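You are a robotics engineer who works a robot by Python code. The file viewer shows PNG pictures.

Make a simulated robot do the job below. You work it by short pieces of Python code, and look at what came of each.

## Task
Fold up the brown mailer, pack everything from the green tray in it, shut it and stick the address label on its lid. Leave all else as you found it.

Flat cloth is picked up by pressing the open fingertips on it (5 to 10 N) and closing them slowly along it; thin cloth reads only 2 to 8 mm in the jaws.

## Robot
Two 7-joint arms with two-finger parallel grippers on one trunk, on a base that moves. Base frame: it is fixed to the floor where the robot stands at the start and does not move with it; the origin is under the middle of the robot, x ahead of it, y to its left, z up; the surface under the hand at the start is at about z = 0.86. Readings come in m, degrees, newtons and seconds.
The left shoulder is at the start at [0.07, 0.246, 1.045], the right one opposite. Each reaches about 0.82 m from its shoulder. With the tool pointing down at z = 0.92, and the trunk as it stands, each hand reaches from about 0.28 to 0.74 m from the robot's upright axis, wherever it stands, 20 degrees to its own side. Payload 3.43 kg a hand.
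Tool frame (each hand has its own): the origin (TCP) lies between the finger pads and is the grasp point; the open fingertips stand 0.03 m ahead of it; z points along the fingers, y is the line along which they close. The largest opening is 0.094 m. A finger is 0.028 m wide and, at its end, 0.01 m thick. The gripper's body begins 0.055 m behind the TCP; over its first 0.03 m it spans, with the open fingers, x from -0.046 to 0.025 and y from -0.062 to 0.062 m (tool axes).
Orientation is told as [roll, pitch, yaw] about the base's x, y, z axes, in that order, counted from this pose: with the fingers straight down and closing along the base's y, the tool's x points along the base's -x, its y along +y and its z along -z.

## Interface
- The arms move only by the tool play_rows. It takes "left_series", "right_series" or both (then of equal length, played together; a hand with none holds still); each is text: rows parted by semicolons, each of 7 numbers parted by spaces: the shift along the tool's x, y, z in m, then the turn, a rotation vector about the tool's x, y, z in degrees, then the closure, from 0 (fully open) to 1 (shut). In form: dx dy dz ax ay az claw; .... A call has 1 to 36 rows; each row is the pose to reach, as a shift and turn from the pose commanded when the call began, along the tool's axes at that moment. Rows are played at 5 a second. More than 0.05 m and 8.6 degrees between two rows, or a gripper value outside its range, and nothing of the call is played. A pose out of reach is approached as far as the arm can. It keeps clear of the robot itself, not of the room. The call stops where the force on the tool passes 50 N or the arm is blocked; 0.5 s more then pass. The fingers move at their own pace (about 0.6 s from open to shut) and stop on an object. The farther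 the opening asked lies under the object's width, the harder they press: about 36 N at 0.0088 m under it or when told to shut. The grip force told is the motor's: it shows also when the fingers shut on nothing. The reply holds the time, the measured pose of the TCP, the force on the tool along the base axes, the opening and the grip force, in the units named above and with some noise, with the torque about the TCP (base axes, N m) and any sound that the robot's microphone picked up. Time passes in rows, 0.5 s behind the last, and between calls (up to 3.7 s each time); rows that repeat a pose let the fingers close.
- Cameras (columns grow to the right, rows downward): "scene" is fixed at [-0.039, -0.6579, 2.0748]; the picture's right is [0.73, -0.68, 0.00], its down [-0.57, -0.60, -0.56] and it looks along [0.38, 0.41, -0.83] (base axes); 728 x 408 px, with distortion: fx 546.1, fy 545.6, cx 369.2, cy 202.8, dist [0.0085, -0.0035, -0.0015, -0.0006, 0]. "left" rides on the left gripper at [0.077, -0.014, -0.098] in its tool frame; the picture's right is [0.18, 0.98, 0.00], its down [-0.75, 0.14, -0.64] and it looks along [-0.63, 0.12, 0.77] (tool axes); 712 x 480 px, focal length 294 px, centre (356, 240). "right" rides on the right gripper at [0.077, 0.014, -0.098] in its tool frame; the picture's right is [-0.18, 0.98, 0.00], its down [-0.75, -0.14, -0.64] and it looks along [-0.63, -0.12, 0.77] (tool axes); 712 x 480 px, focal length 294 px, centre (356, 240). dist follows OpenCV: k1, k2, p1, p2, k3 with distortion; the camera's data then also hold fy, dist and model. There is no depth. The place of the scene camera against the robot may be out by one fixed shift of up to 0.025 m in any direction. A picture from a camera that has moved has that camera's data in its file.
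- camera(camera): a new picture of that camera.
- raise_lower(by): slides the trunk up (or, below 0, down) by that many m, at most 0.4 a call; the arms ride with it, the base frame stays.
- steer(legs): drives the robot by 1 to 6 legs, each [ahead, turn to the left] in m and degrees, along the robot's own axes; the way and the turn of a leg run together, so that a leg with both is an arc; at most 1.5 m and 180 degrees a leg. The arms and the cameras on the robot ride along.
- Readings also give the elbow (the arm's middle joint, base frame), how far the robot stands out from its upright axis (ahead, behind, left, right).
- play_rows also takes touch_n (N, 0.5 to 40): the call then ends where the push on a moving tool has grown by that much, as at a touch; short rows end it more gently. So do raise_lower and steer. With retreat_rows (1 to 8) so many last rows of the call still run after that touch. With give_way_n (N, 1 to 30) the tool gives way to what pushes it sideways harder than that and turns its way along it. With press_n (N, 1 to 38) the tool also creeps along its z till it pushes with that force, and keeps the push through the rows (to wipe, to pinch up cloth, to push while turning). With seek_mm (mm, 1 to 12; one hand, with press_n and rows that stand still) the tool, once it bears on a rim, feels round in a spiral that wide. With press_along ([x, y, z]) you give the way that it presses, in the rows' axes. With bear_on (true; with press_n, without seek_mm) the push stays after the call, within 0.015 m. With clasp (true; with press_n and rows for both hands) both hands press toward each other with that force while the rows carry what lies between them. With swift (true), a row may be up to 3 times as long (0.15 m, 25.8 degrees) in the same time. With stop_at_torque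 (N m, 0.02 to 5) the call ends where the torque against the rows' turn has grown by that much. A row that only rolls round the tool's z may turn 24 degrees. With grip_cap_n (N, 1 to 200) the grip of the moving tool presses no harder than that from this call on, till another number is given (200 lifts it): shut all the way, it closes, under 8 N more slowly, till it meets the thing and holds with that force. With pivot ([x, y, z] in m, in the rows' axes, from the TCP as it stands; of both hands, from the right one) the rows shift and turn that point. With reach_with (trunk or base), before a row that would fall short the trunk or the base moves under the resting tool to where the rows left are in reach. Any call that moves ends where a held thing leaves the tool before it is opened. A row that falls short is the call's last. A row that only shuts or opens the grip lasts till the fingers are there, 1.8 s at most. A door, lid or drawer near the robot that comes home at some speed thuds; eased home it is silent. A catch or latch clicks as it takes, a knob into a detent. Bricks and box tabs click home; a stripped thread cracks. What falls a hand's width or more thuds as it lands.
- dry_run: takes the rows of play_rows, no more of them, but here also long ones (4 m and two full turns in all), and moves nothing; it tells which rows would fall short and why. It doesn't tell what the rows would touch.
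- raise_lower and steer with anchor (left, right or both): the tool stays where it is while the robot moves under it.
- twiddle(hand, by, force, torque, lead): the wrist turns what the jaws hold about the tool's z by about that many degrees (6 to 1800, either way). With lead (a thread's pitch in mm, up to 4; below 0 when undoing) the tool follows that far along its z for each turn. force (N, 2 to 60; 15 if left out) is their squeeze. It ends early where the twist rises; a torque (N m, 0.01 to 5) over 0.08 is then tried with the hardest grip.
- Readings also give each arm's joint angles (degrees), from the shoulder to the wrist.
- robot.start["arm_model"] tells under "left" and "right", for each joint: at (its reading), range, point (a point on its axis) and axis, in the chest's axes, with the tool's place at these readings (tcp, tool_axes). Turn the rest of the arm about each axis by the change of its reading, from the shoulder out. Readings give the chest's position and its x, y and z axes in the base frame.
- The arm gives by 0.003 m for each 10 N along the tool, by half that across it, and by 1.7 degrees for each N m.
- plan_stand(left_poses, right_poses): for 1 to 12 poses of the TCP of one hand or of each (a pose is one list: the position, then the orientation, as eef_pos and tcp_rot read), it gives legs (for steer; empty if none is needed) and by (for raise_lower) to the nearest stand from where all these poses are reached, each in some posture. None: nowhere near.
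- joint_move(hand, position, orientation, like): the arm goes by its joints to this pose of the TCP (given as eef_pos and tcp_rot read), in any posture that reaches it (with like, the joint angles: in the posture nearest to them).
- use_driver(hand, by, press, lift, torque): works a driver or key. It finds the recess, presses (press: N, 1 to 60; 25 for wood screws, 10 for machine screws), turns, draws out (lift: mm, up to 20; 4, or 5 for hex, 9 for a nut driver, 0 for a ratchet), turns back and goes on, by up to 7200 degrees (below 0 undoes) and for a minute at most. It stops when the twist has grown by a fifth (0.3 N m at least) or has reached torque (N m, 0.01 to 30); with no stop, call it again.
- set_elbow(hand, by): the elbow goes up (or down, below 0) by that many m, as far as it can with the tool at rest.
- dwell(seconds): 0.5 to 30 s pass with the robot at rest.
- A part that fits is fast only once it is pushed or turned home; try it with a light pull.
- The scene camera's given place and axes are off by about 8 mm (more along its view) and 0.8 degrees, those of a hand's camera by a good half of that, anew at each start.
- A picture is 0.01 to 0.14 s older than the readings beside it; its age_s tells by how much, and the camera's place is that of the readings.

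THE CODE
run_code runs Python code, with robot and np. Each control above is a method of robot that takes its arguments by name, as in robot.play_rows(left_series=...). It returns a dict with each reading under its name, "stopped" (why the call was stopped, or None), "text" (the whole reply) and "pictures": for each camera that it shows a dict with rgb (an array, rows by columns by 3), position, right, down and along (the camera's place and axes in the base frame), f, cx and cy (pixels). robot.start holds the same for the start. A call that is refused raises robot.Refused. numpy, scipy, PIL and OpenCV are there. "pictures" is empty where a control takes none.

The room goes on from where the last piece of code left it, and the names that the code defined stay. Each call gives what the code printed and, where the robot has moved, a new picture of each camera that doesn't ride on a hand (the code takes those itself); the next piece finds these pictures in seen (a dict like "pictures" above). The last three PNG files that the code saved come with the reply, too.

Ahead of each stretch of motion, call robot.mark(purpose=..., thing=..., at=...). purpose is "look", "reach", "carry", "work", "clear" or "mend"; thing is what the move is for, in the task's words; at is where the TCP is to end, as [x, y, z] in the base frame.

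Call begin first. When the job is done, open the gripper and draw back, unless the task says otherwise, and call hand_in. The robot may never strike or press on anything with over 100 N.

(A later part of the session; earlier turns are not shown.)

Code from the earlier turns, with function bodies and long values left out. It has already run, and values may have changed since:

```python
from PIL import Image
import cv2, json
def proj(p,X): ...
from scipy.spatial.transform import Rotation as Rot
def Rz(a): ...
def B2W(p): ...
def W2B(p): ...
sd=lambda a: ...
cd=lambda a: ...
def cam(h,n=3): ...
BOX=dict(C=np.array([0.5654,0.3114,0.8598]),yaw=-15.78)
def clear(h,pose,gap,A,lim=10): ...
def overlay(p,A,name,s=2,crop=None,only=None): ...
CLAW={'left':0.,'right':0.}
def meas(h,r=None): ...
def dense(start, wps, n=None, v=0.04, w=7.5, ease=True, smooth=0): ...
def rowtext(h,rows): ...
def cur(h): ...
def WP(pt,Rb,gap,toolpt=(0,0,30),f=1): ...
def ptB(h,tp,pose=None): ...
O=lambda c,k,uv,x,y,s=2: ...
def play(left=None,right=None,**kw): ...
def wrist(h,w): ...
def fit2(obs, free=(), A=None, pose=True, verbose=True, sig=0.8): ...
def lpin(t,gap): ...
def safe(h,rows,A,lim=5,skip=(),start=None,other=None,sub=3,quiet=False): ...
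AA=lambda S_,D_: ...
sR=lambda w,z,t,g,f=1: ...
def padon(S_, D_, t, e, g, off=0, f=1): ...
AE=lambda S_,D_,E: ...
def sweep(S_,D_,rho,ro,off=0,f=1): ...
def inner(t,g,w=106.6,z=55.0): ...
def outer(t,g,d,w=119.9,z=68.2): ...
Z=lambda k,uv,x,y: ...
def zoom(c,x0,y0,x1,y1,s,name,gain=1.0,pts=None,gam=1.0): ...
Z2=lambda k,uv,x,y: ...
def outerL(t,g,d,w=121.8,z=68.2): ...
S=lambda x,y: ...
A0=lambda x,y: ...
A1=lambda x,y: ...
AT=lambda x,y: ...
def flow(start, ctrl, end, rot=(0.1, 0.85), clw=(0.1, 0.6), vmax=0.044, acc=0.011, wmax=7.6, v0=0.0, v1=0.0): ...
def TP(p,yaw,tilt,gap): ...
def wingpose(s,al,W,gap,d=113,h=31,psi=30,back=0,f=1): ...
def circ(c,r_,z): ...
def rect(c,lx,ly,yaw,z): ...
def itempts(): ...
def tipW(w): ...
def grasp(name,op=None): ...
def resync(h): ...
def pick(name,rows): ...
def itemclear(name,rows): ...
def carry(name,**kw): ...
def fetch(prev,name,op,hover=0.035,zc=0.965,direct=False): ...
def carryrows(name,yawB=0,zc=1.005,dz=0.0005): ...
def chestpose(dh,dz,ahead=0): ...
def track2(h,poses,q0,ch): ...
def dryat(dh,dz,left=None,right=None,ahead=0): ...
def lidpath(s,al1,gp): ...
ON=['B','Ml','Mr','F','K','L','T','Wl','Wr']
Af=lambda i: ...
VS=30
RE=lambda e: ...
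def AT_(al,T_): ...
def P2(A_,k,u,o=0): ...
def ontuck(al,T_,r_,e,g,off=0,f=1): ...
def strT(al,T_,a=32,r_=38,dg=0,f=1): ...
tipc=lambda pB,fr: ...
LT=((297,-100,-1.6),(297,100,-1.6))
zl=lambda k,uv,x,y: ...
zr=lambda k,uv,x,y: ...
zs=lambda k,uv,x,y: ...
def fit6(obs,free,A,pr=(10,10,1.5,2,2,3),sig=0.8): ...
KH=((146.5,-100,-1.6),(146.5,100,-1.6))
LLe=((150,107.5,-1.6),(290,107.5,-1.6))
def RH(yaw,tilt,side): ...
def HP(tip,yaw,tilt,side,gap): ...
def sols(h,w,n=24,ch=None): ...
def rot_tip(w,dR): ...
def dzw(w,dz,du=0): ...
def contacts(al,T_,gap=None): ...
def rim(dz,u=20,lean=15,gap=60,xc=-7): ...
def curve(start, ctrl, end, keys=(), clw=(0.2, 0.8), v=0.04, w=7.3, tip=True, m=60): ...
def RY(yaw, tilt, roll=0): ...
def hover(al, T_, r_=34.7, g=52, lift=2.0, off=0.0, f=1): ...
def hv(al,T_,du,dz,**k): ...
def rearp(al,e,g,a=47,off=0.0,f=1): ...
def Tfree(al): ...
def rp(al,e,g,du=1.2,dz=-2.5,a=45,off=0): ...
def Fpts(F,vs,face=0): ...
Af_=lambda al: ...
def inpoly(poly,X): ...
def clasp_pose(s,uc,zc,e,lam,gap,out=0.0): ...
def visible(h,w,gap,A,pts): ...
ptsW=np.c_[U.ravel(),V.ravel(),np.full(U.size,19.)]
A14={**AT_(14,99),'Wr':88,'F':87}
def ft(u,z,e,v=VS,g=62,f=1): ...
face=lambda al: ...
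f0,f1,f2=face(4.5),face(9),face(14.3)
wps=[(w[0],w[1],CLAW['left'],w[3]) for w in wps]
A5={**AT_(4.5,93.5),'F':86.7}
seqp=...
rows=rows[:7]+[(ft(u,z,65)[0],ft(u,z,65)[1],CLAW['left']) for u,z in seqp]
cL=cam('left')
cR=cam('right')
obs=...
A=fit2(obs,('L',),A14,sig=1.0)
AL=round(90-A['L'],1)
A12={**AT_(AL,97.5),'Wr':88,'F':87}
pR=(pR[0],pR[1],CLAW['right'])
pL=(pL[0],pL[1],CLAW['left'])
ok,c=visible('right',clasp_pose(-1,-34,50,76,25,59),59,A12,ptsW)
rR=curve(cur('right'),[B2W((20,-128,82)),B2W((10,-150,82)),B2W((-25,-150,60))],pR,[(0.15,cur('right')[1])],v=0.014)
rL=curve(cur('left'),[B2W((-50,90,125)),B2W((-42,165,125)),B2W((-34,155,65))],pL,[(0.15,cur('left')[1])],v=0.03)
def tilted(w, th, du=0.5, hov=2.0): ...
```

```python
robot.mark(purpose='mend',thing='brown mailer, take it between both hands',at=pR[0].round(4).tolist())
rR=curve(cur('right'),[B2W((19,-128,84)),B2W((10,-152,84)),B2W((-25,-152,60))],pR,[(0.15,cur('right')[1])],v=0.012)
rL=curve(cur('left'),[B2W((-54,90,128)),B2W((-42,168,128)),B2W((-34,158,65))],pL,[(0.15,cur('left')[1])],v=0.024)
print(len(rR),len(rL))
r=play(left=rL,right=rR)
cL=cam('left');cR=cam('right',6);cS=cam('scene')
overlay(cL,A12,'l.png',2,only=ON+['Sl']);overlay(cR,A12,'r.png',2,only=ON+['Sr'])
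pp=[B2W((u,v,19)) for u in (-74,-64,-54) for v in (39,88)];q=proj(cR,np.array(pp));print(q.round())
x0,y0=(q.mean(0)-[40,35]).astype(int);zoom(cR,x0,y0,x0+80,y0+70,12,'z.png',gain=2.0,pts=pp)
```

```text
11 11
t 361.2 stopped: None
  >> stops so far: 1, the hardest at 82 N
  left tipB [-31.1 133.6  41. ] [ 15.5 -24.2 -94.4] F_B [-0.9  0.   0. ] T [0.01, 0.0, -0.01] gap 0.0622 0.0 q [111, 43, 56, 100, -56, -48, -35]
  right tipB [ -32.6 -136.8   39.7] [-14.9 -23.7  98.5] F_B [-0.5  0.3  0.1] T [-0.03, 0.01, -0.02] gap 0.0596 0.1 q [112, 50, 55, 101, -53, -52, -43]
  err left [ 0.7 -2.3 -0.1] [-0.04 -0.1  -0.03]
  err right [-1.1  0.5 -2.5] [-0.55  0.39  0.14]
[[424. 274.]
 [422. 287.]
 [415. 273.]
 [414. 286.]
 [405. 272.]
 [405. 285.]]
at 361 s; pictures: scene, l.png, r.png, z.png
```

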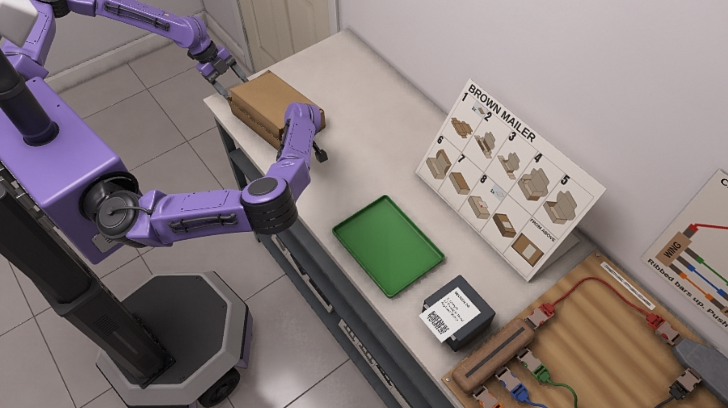

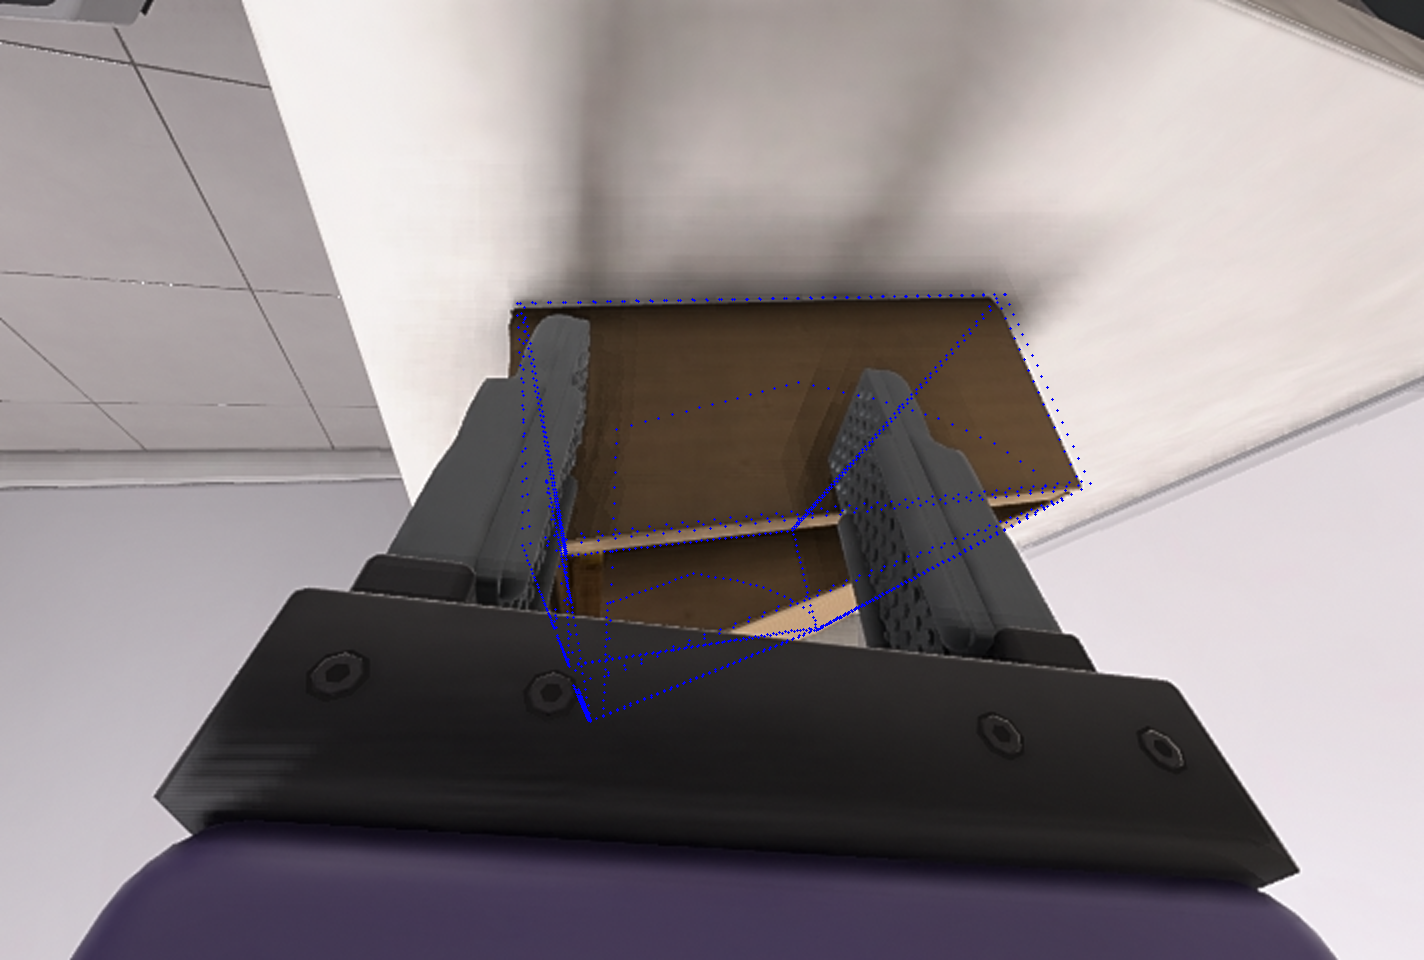

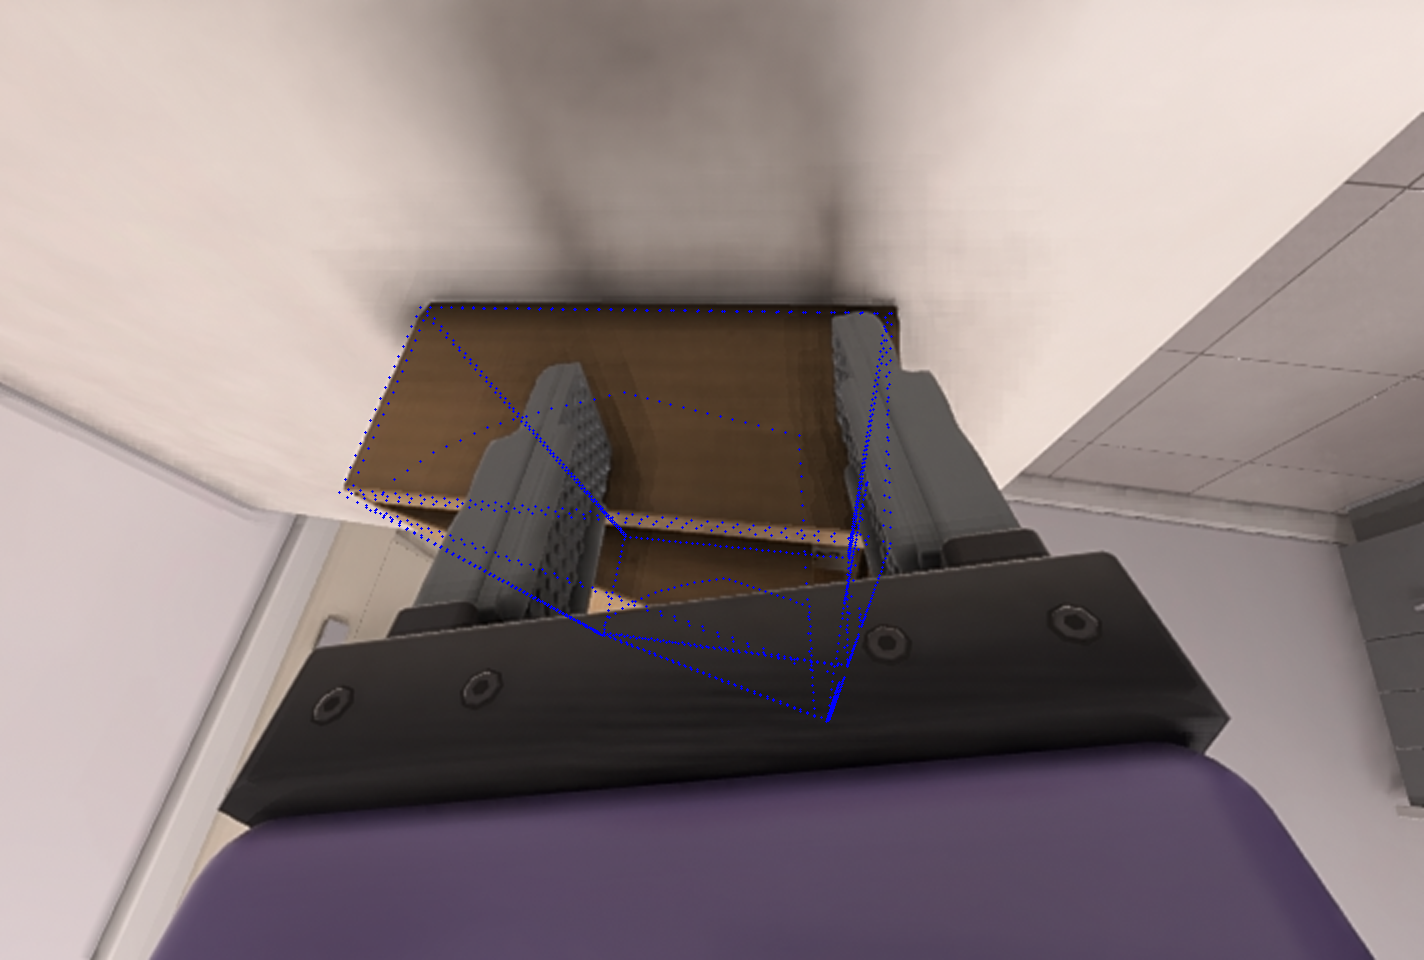

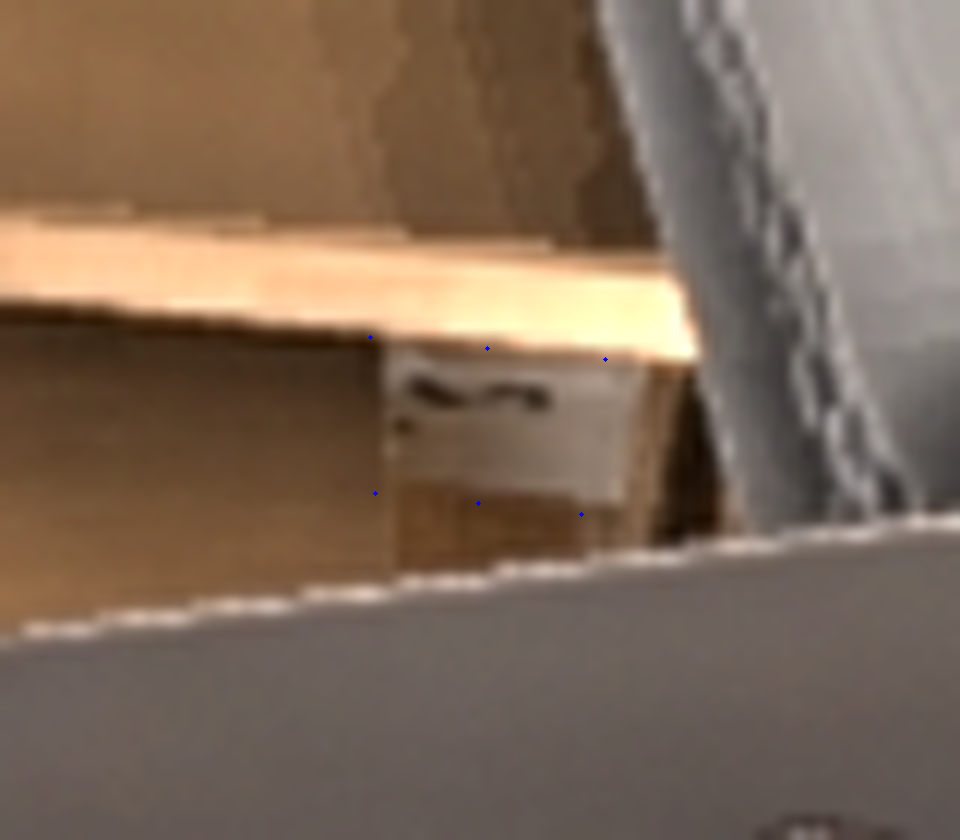

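```python
cR_before=cR;cL_before=cL
robot.mark(purpose='mend',thing='brown mailer, clasp its sides',at=clasp_pose(-1,-34,50,76,25,59)[0].round(4).tolist())
r=play(left=[cur('left')]*6,right=[cur('right')]*6,press_n=12,clasp=True)
for h in ('left','right'): print(h,ptB(h,(-14,35,27)).round(1),ptB(h,(-14,-35,27)).round(1))
cL=cam('left');cR=cam('right',6)
overlay(cL,A12,'l.png',2,only=ON+['Sl']);overlay(cR,A12,'r.png',2,only=ON+['Sr'])
```

```text
t 362.8 stopped: None
  >> left_mean force: [-0.29, 8.52, 0.41]
  >> right_mean force: [0.22, -8.66, -0.04]
  >> stops so far: 1, the hardest at 82 N
  left tipB [-30.2 131.4  41.1] [ 15.5 -23.6 -94. ] F_B [ 0.3 11.1  0.3] T [0.26, -0.02, 0.12] gap 0.0622 0.1 q [112, 42, 55, 100, -57, -48, -34]
  right tipB [ -31.3 -132.3   38.7] [-14.8 -23.   98.4] F_B [  0.5 -11.7   0.4] T [-0.26, 0.0, -0.06] gap 0.0596 0.2 q [112, 49, 54, 101, -54, -51, -41]
left [  1.2 120.4  58.2] [-66.6 120.2  41.1]
right [ -67.3 -120.9   38.8] [   0.7 -120.6   55.3]
at 363 s; pictures: scene, l.png, r.png
```

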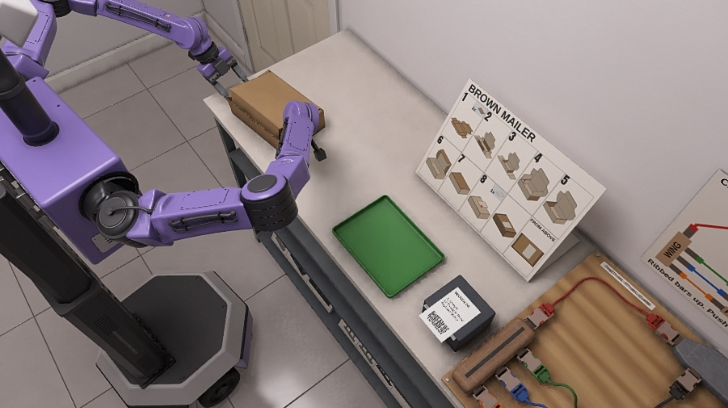

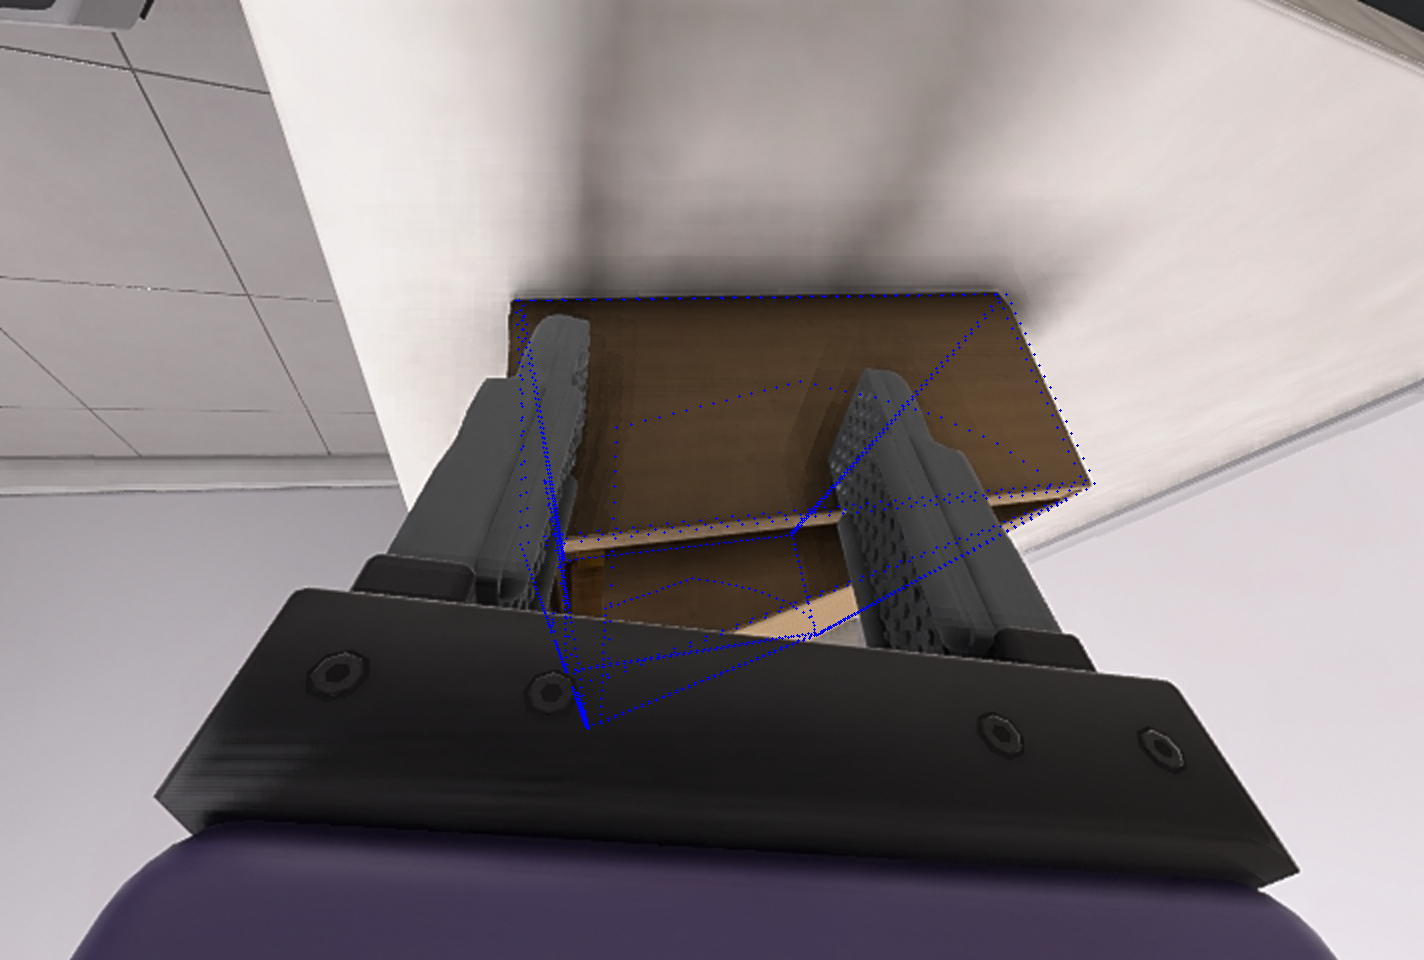

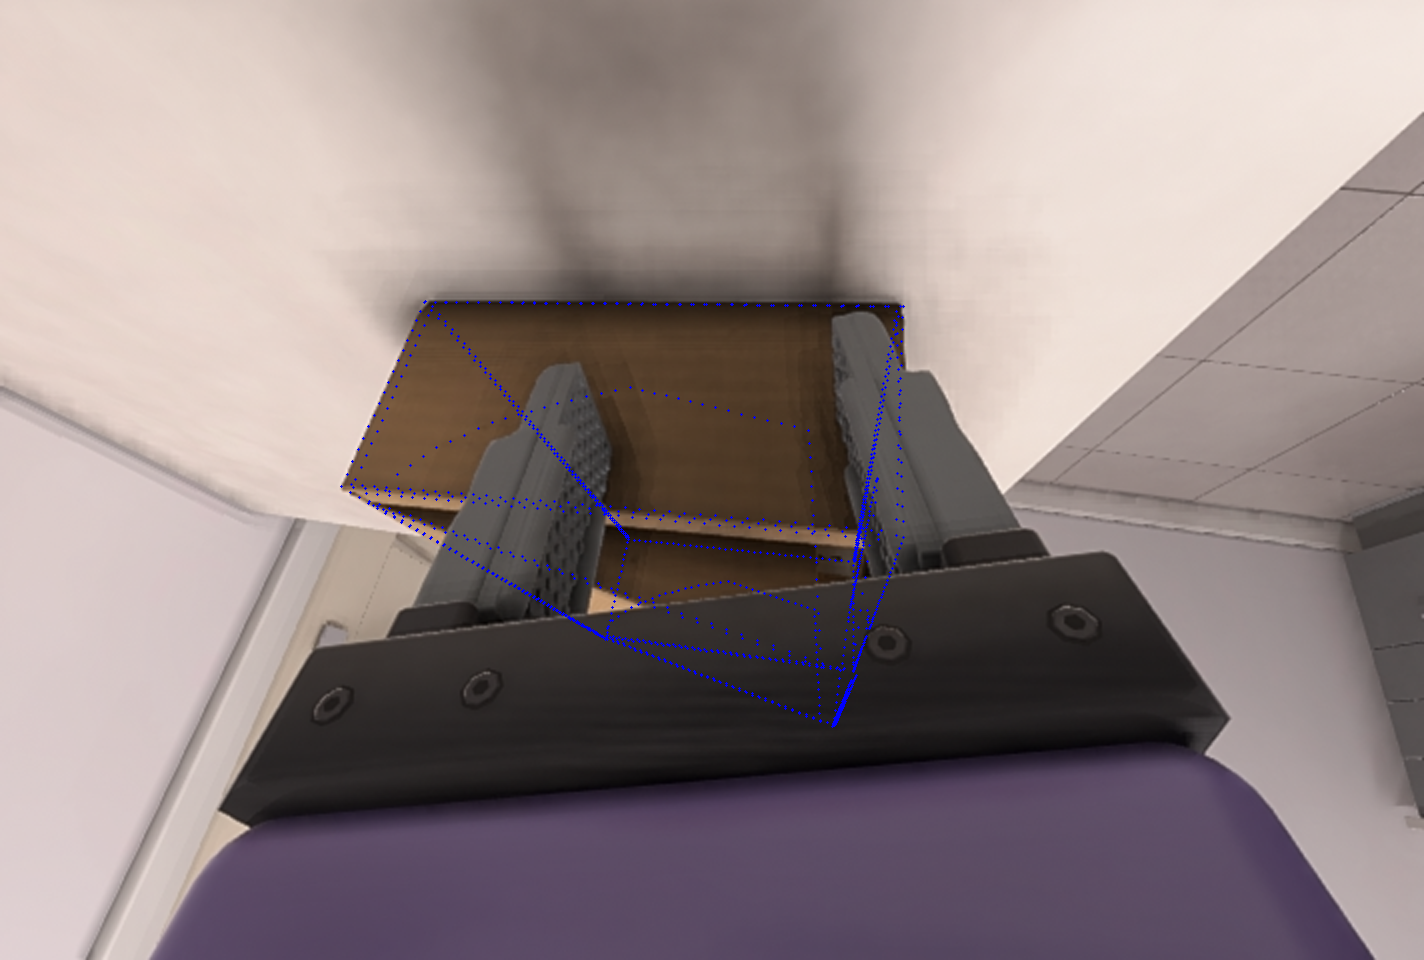

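```python
cL0_,cR0_=cur('left'),cur('right');cRb=cR;cLb=cL
def tiltrows(t0,t1,n):
    ts=[t0+(t1-t0)*(0.5-0.5*np.cos(np.pi*(i+1)/n)) for i in range(n)]
    out={}
    for h,w0 in (('left',cL0_),('right',cR0_)):
        ref=tilted(w0,t0,0.9);c=cur(h);dR=ref[1].T@c[1];dp=c[0]-ref[0]
        out[h]=[(tilted(w0,t,0.9)[0]+dp,tilted(w0,t,0.9)[1]@dR,w0[2]) for t in ts]
    return out
T_=tiltrows(0,30,8);play(left=T_['left'],right=T_['right'],dry=True)
robot.mark(purpose='mend',thing='brown mailer, tip it so the goods slide back',at=T_['right'][-1][0].round(4).tolist())
r=play(left=T_['left'],right=T_['right'],press_n=12,clasp=True)
cL=cam('left',5);cR=cam('right',6)
def win(name):
    a=[cv2.resize(np.clip(c['rgb'][y:y+50,x:x+60]*2.0,0,255).astype(np.uint8),None,fx=10,fy=10,interpolation=cv2.INTER_CUBIC) for c,x,y in ((cRb,385,252),(cR,385,252),(cLb,260,262),(cL,260,262))]
    Image.fromarray(np.vstack([np.hstack(a[:2]),np.hstack(a[2:])])).save(name)
win('z.png');Image.fromarray(np.hstack([cL['rgb'],cR['rgb']])).save('a.png')
```

```text
dry 8 rows: every row is in reach
t 364.9 stopped: None
  >> stops so far: 1, the hardest at 82 N
  left tipB [-31.1 117.4  93.8] [-17.4 -23.7 -80.9] F_B [-0.1 -0.3 -0.3] T [0.03, -0.02, -0.05] gap 0.0622 0.1 q [107, 27, 61, 69, -11, -91, -31]
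  right tipB [ -34.6 -119.6   92.2] [ 18.  -23.4  85.3] F_B [1.  0.8 0.7] T [-0.01, 0.0, -0.01] gap 0.0596 0.0 q [109, 32, 58, 70, -9, -94, -35]
at 365 s; pictures: scene, z.png, a.png
```

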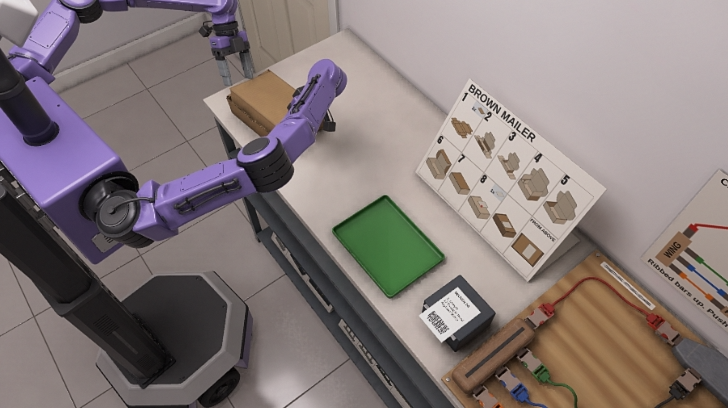

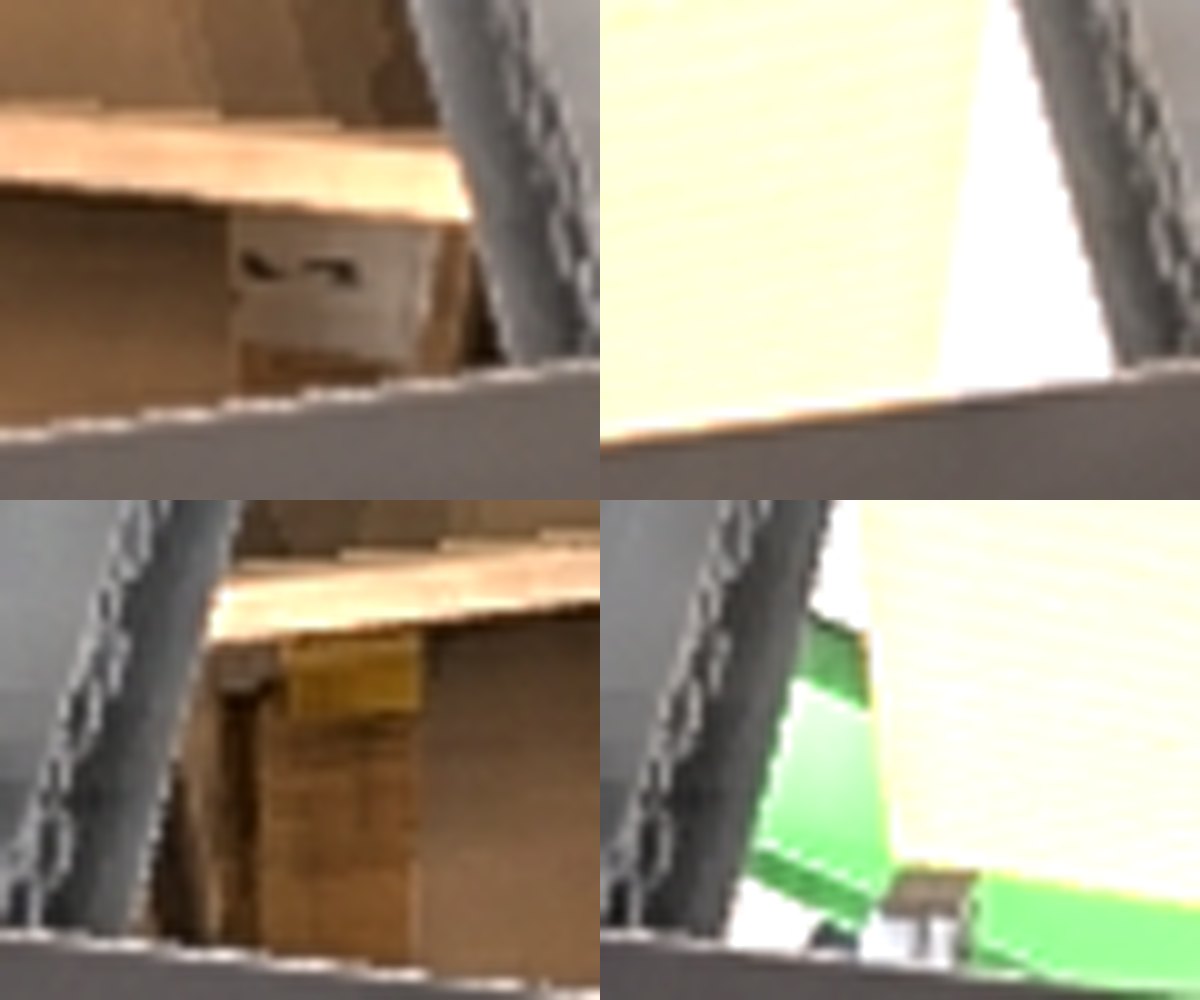

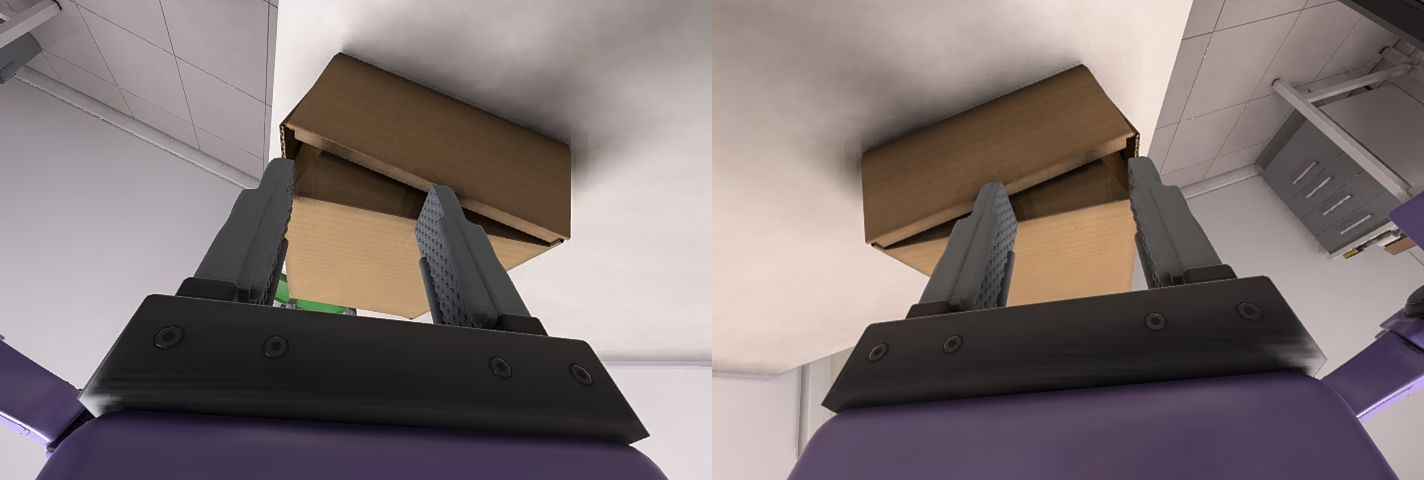

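```python
print(r['text'][:300]);cS=cam('scene')
overlay(cL,A12,'l.png',3,(220,20,620,340),only=ON+['Sl']);overlay(cR,A12,'r.png',3,(110,20,510,340),only=ON+['Sr']);overlay(cS,A12,'s.png',7,(190,30,370,170),only=ON)
```

```text
time: 364.9
left_eef_pos: [0.4949, 0.4375, 0.9812]
left_tcp_rot: [-17.4, -23.7, -80.9]
left_ft_force: [-0.1, -0.3, -0.3]
left_wrist_torque: [0.03, -0.02, -0.05]
left_finger_gap: 0.0622
left_grasp_force: 0.1
left_joint angles: [107.2, 26.6, 61.1, 68.9, -10.8, -90.9, -31.0]
left_elbow: [0.2522, 0.6771
at 365 s; pictures: l.png, r.png, s.png
```

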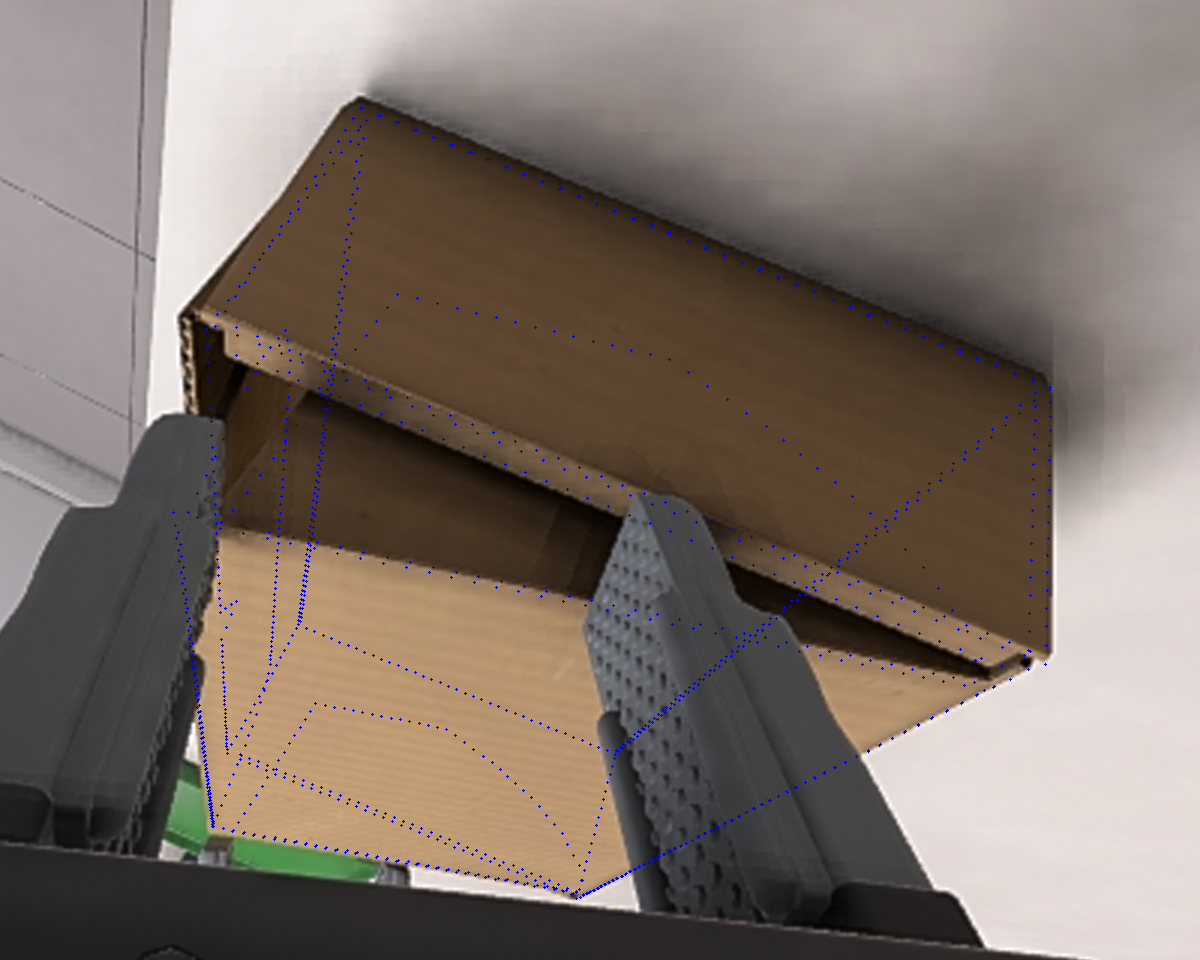

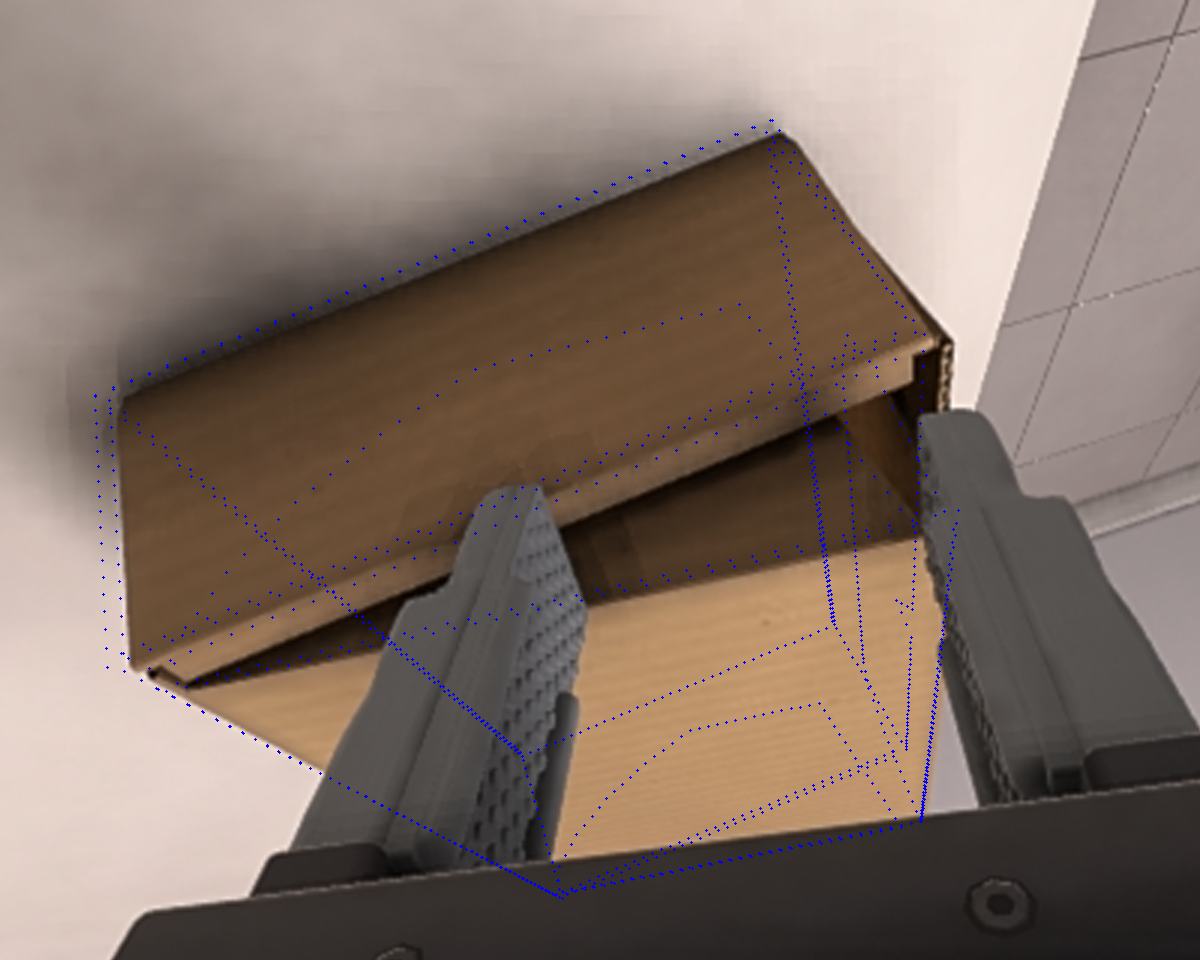

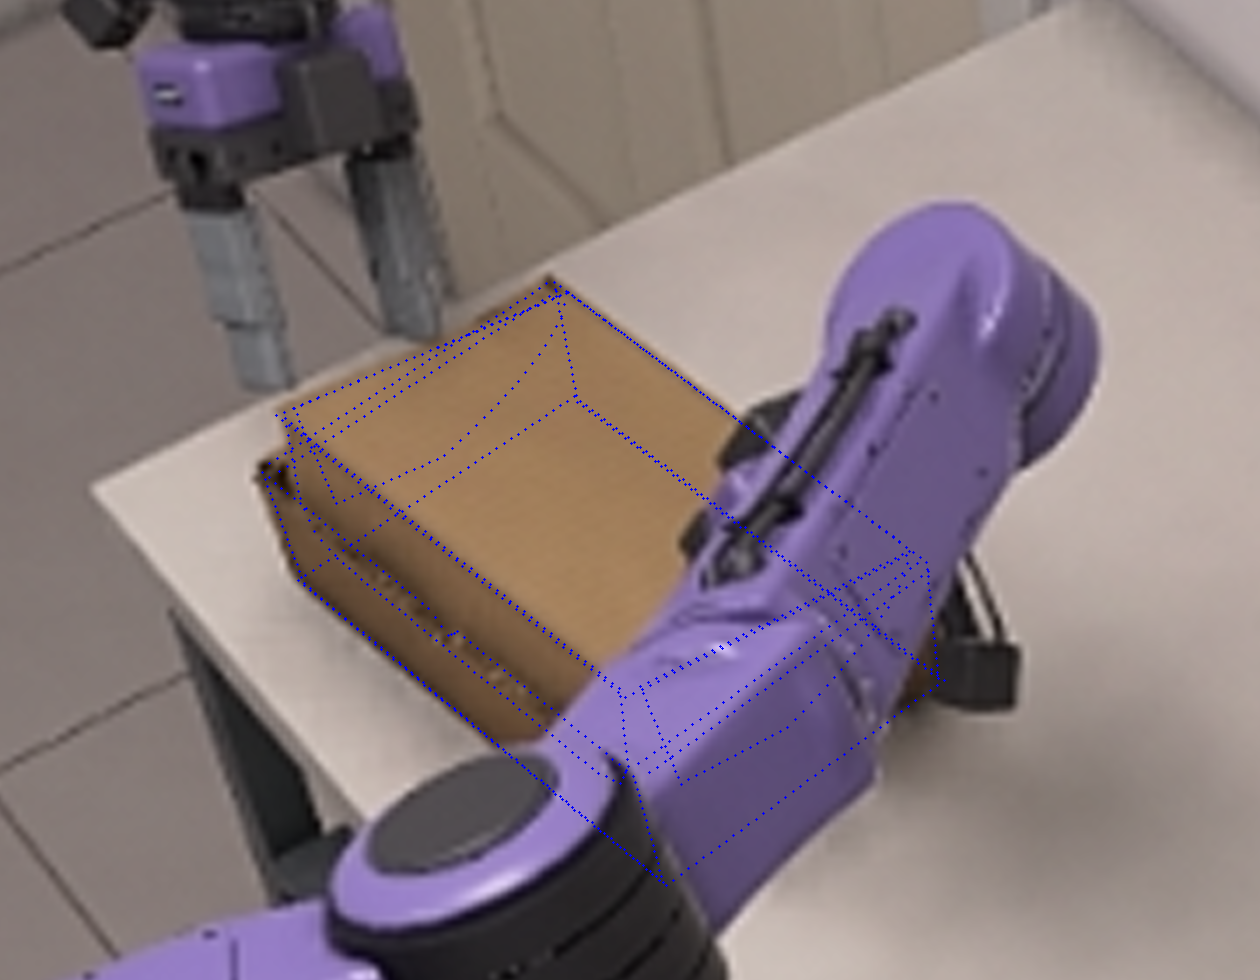

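```python
zl=lambda k,uv,x,y:(cL,k,uv,(220+x/3,20+y/3));zr=lambda k,uv,x,y:(cR,k,uv,(110+x/3,20+y/3))
obs=[zl('Sl',(-77.5,118.8,-2.6),360,97),zl('Sl',(77.5,118.8,-2.6),1048,380),zl('Sl',(77.5,187.8,-2.6),1050,654),zl('Sl',(-77.5,187.8,-2.6),200,307),zl('L',((150,107.5,-2.6),(290,107.5,-2.6)),400,562),
 zr('Sr',(-77.5,-118.8,-2.6),783,130),zr('Sr',(77.5,-118.8,-2.6),120,400),zr('Sr',(77.5,-187.8,-2.6),131,666),zr('Sr',(-77.5,-187.8,-2.6),934,333),zr('L',((150,-107.5,-2.6),(290,-107.5,-2.6)),750,572)]
A=fit2(obs,('L',),A12,sig=1.0);AL=round(90-A['L'],1);A12={**AT_(AL,97.5),'Wr':88,'F':87}
pR=clasp_pose(-1,-34,47,76,25,59,out=3.0);pL=clasp_pose(1,-34,47,76,25,62,out=3.0)
pR=(pR[0],pR[1],CLAW['right']);pL=(pL[0],pL[1],CLAW['left'])
rows={}
for h,s,p in (('left',1,pL),('right',-1,pR)):
    t0=ptB(h,(0,0,30));rows[h]=curve(cur(h),[B2W(t0+[0,s*28,4]),B2W((-33,s*152,70)),B2W((-32,s*148,42))],p,[(0.15,cur(h)[1]),(0.85,p[1])],v=0.016,w=6)
    print(clear(h,cur(h)[:2],60,A12,8)[:3]);safe(h,rows[h][1:],A12,lim=8,start=rows[h][1])
play(dry=True,**rows)
```

```text
d [-2.7  2.4 -0.1] box {'C': array([0.5207, 0.311 , 0.8612]), 'yaw': 2.0136625590940542} {'L': 79.0} res [3.4 1.7 1.  1.4 0.1 1.9 1.3 0.5 1.4 0.1]
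[(3.9, 'f+', 'L'), (3.9, 'f+', 'Wl')]
8 rows [((4.2, np.float64(8.0), 62), ('f-', 'Sl')), ((4.3, np.float64(8.0), 62), ('f+', 'Sl')), ((7.1, np.float64(8.0), 62), ('f-', 'FEl')), ((7.9, np.float64(8.0), 62), ('f+', 'KEl'))]
[(3.9, 'f-', 'L'), (3.9, 'f-', 'Wr')]
8 rows [((4.2, np.float64(8.0), 60), ('f+', 'Sr')), ((4.2, np.float64(8.0), 60), ('f-', 'Sr')), ((7.1, np.float64(8.0), 60), ('f+', 'FEr')), ((7.7, np.float64(8.0), 60), ('f-', 'FEr')), ((8.0, np.float64(8.0), 60), ('f-', 'KEr'))]
dry 9 rows: every row is in reach
at 365 s; pictures: scene
```

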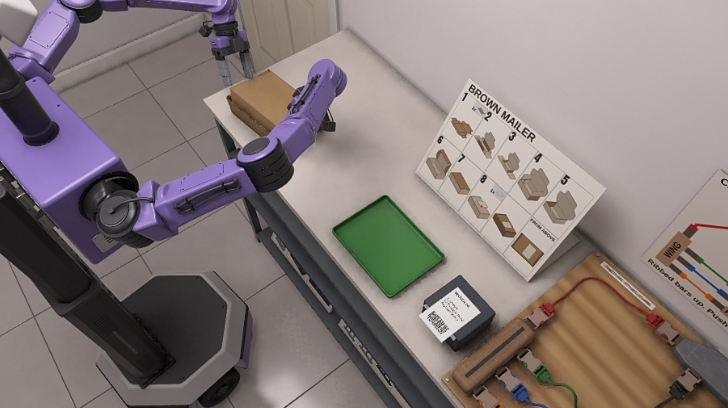

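```python
robot.mark(purpose='mend',thing='brown mailer, clasp its sides again',at=pR[0].round(4).tolist())
r=play(**rows)
r=play(left=[cur('left')]*5,right=[cur('right')]*5,press_n=22,clasp=True)
for h in ('left','right'): print(h,ptB(h,(-14,35,27)).round(1),ptB(h,(-14,-35,27)).round(1))
cLb=cam('left',5);cRb=cam('right',6);cL0_,cR0_=cur('left'),cur('right')
def tiltrows(t0,t1,n,du=0.7,hov=1.0):
    ts=[t0+(t1-t0)*(0.5-0.5*np.cos(np.pi*(i+1)/n)) for i in range(n)]
    out={}
    for h,w0 in (('left',cL0_),('right',cR0_)):
        ref=tilted(w0,t0,du,hov);c=cur(h);dR=ref[1].T@c[1];dp=c[0]-ref[0]
        out[h]=[(tilted(w0,t,du,hov)[0]+dp,tilted(w0,t,du,hov)[1]@dR,w0[2]) for t in ts]
    return out
T_=tiltrows(0,5,4)
robot.mark(purpose='mend',thing='brown mailer, tip it so the goods slide back',at=tilted(cR0_,30,0.7)[0].round(4).tolist())
r=play(left=T_['left'],right=T_['right'],press_n=22,clasp=True)
cL=cam('left',5);cR=cam('right',6);win('z.png')
Image.fromarray(np.vstack([np.hstack([cLb['rgb'],cRb['rgb']]),np.hstack([cL['rgb'],cR['rgb']])])).save('a.png')
```

```text
t 367.2 stopped: None
  >> stops so far: 1, the hardest at 82 N
  left tipB [-32.6 135.1  41. ] [ 15.1 -24.7 -94.4] F_B [ 0.1 -0.6 -0.9] T [0.0, -0.02, -0.02] gap 0.0622 0.2 q [112, 43, 54, 101, -55, -47, -37]
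  right tipB [ -30.9 -135.3   38.5] [-15.8 -24.1  99. ] F_B [ 0.5 -0.1 -0.6] T [0.03, 0.0, 0.02] gap 0.0596 0.1 q [113, 50, 52, 102, -54, -49, -43]
  err left [-0.2  0.4  1.7] [-0.47  0.27 -0.08]
  err right [ 0.1  0.  -0.9] [-0.02 -0.4   0.29]
t 368.4 stopped: None
  >> left_mean force: [-0.85, 14.76, 0.14]
  >> right_mean force: [0.55, -15.02, -0.08]
  >> stops so far: 1, the hardest at 82 N
  left tipB [-31.1 132.8  37.7] [ 14.9 -23.4 -94. ] F_B [-0.9 21.8  1. ] T [0.48, 0.03, 0.09] gap 0.0622 0.1 q [113, 42, 54, 101, -56, -47, -35]
  right tipB [ -30.5 -133.    37.5] [-15.6 -22.9  98.4] F_B [  0.1 -21.6  -1.4] T [-0.47, -0.01, -0.08] gap 0.0596 0.1 q [114, 48, 52, 102, -54, -48, -41]
left [  1.1 121.6  54.7] [-66.9 121.5  38.2]
right [ -66.5 -120.5   36.5] [   1.4 -120.4   53.8]
t 369.8 stopped: None
  >> stops so far: 1, the hardest at 82 N
  left tipB [-30.1 131.1  47.8] [  9.6 -23.8 -91.9] F_B [-0.6 20.6  0.7] T [0.45, 0.01, 0.12] gap 0.0621 0.1 q [112, 40, 56, 96, -47, -54, -37]
  right tipB [ -29.4 -132.2   47.2] [-10.3 -23.7  96.3] F_B [  1.2 -21.4  -0.8] T [-0.45, 0.01, -0.11] gap 0.0596 0.1 q [114, 47, 54, 97, -45, -56, -43]
at 370 s; pictures: scene, z.png, a.png
```

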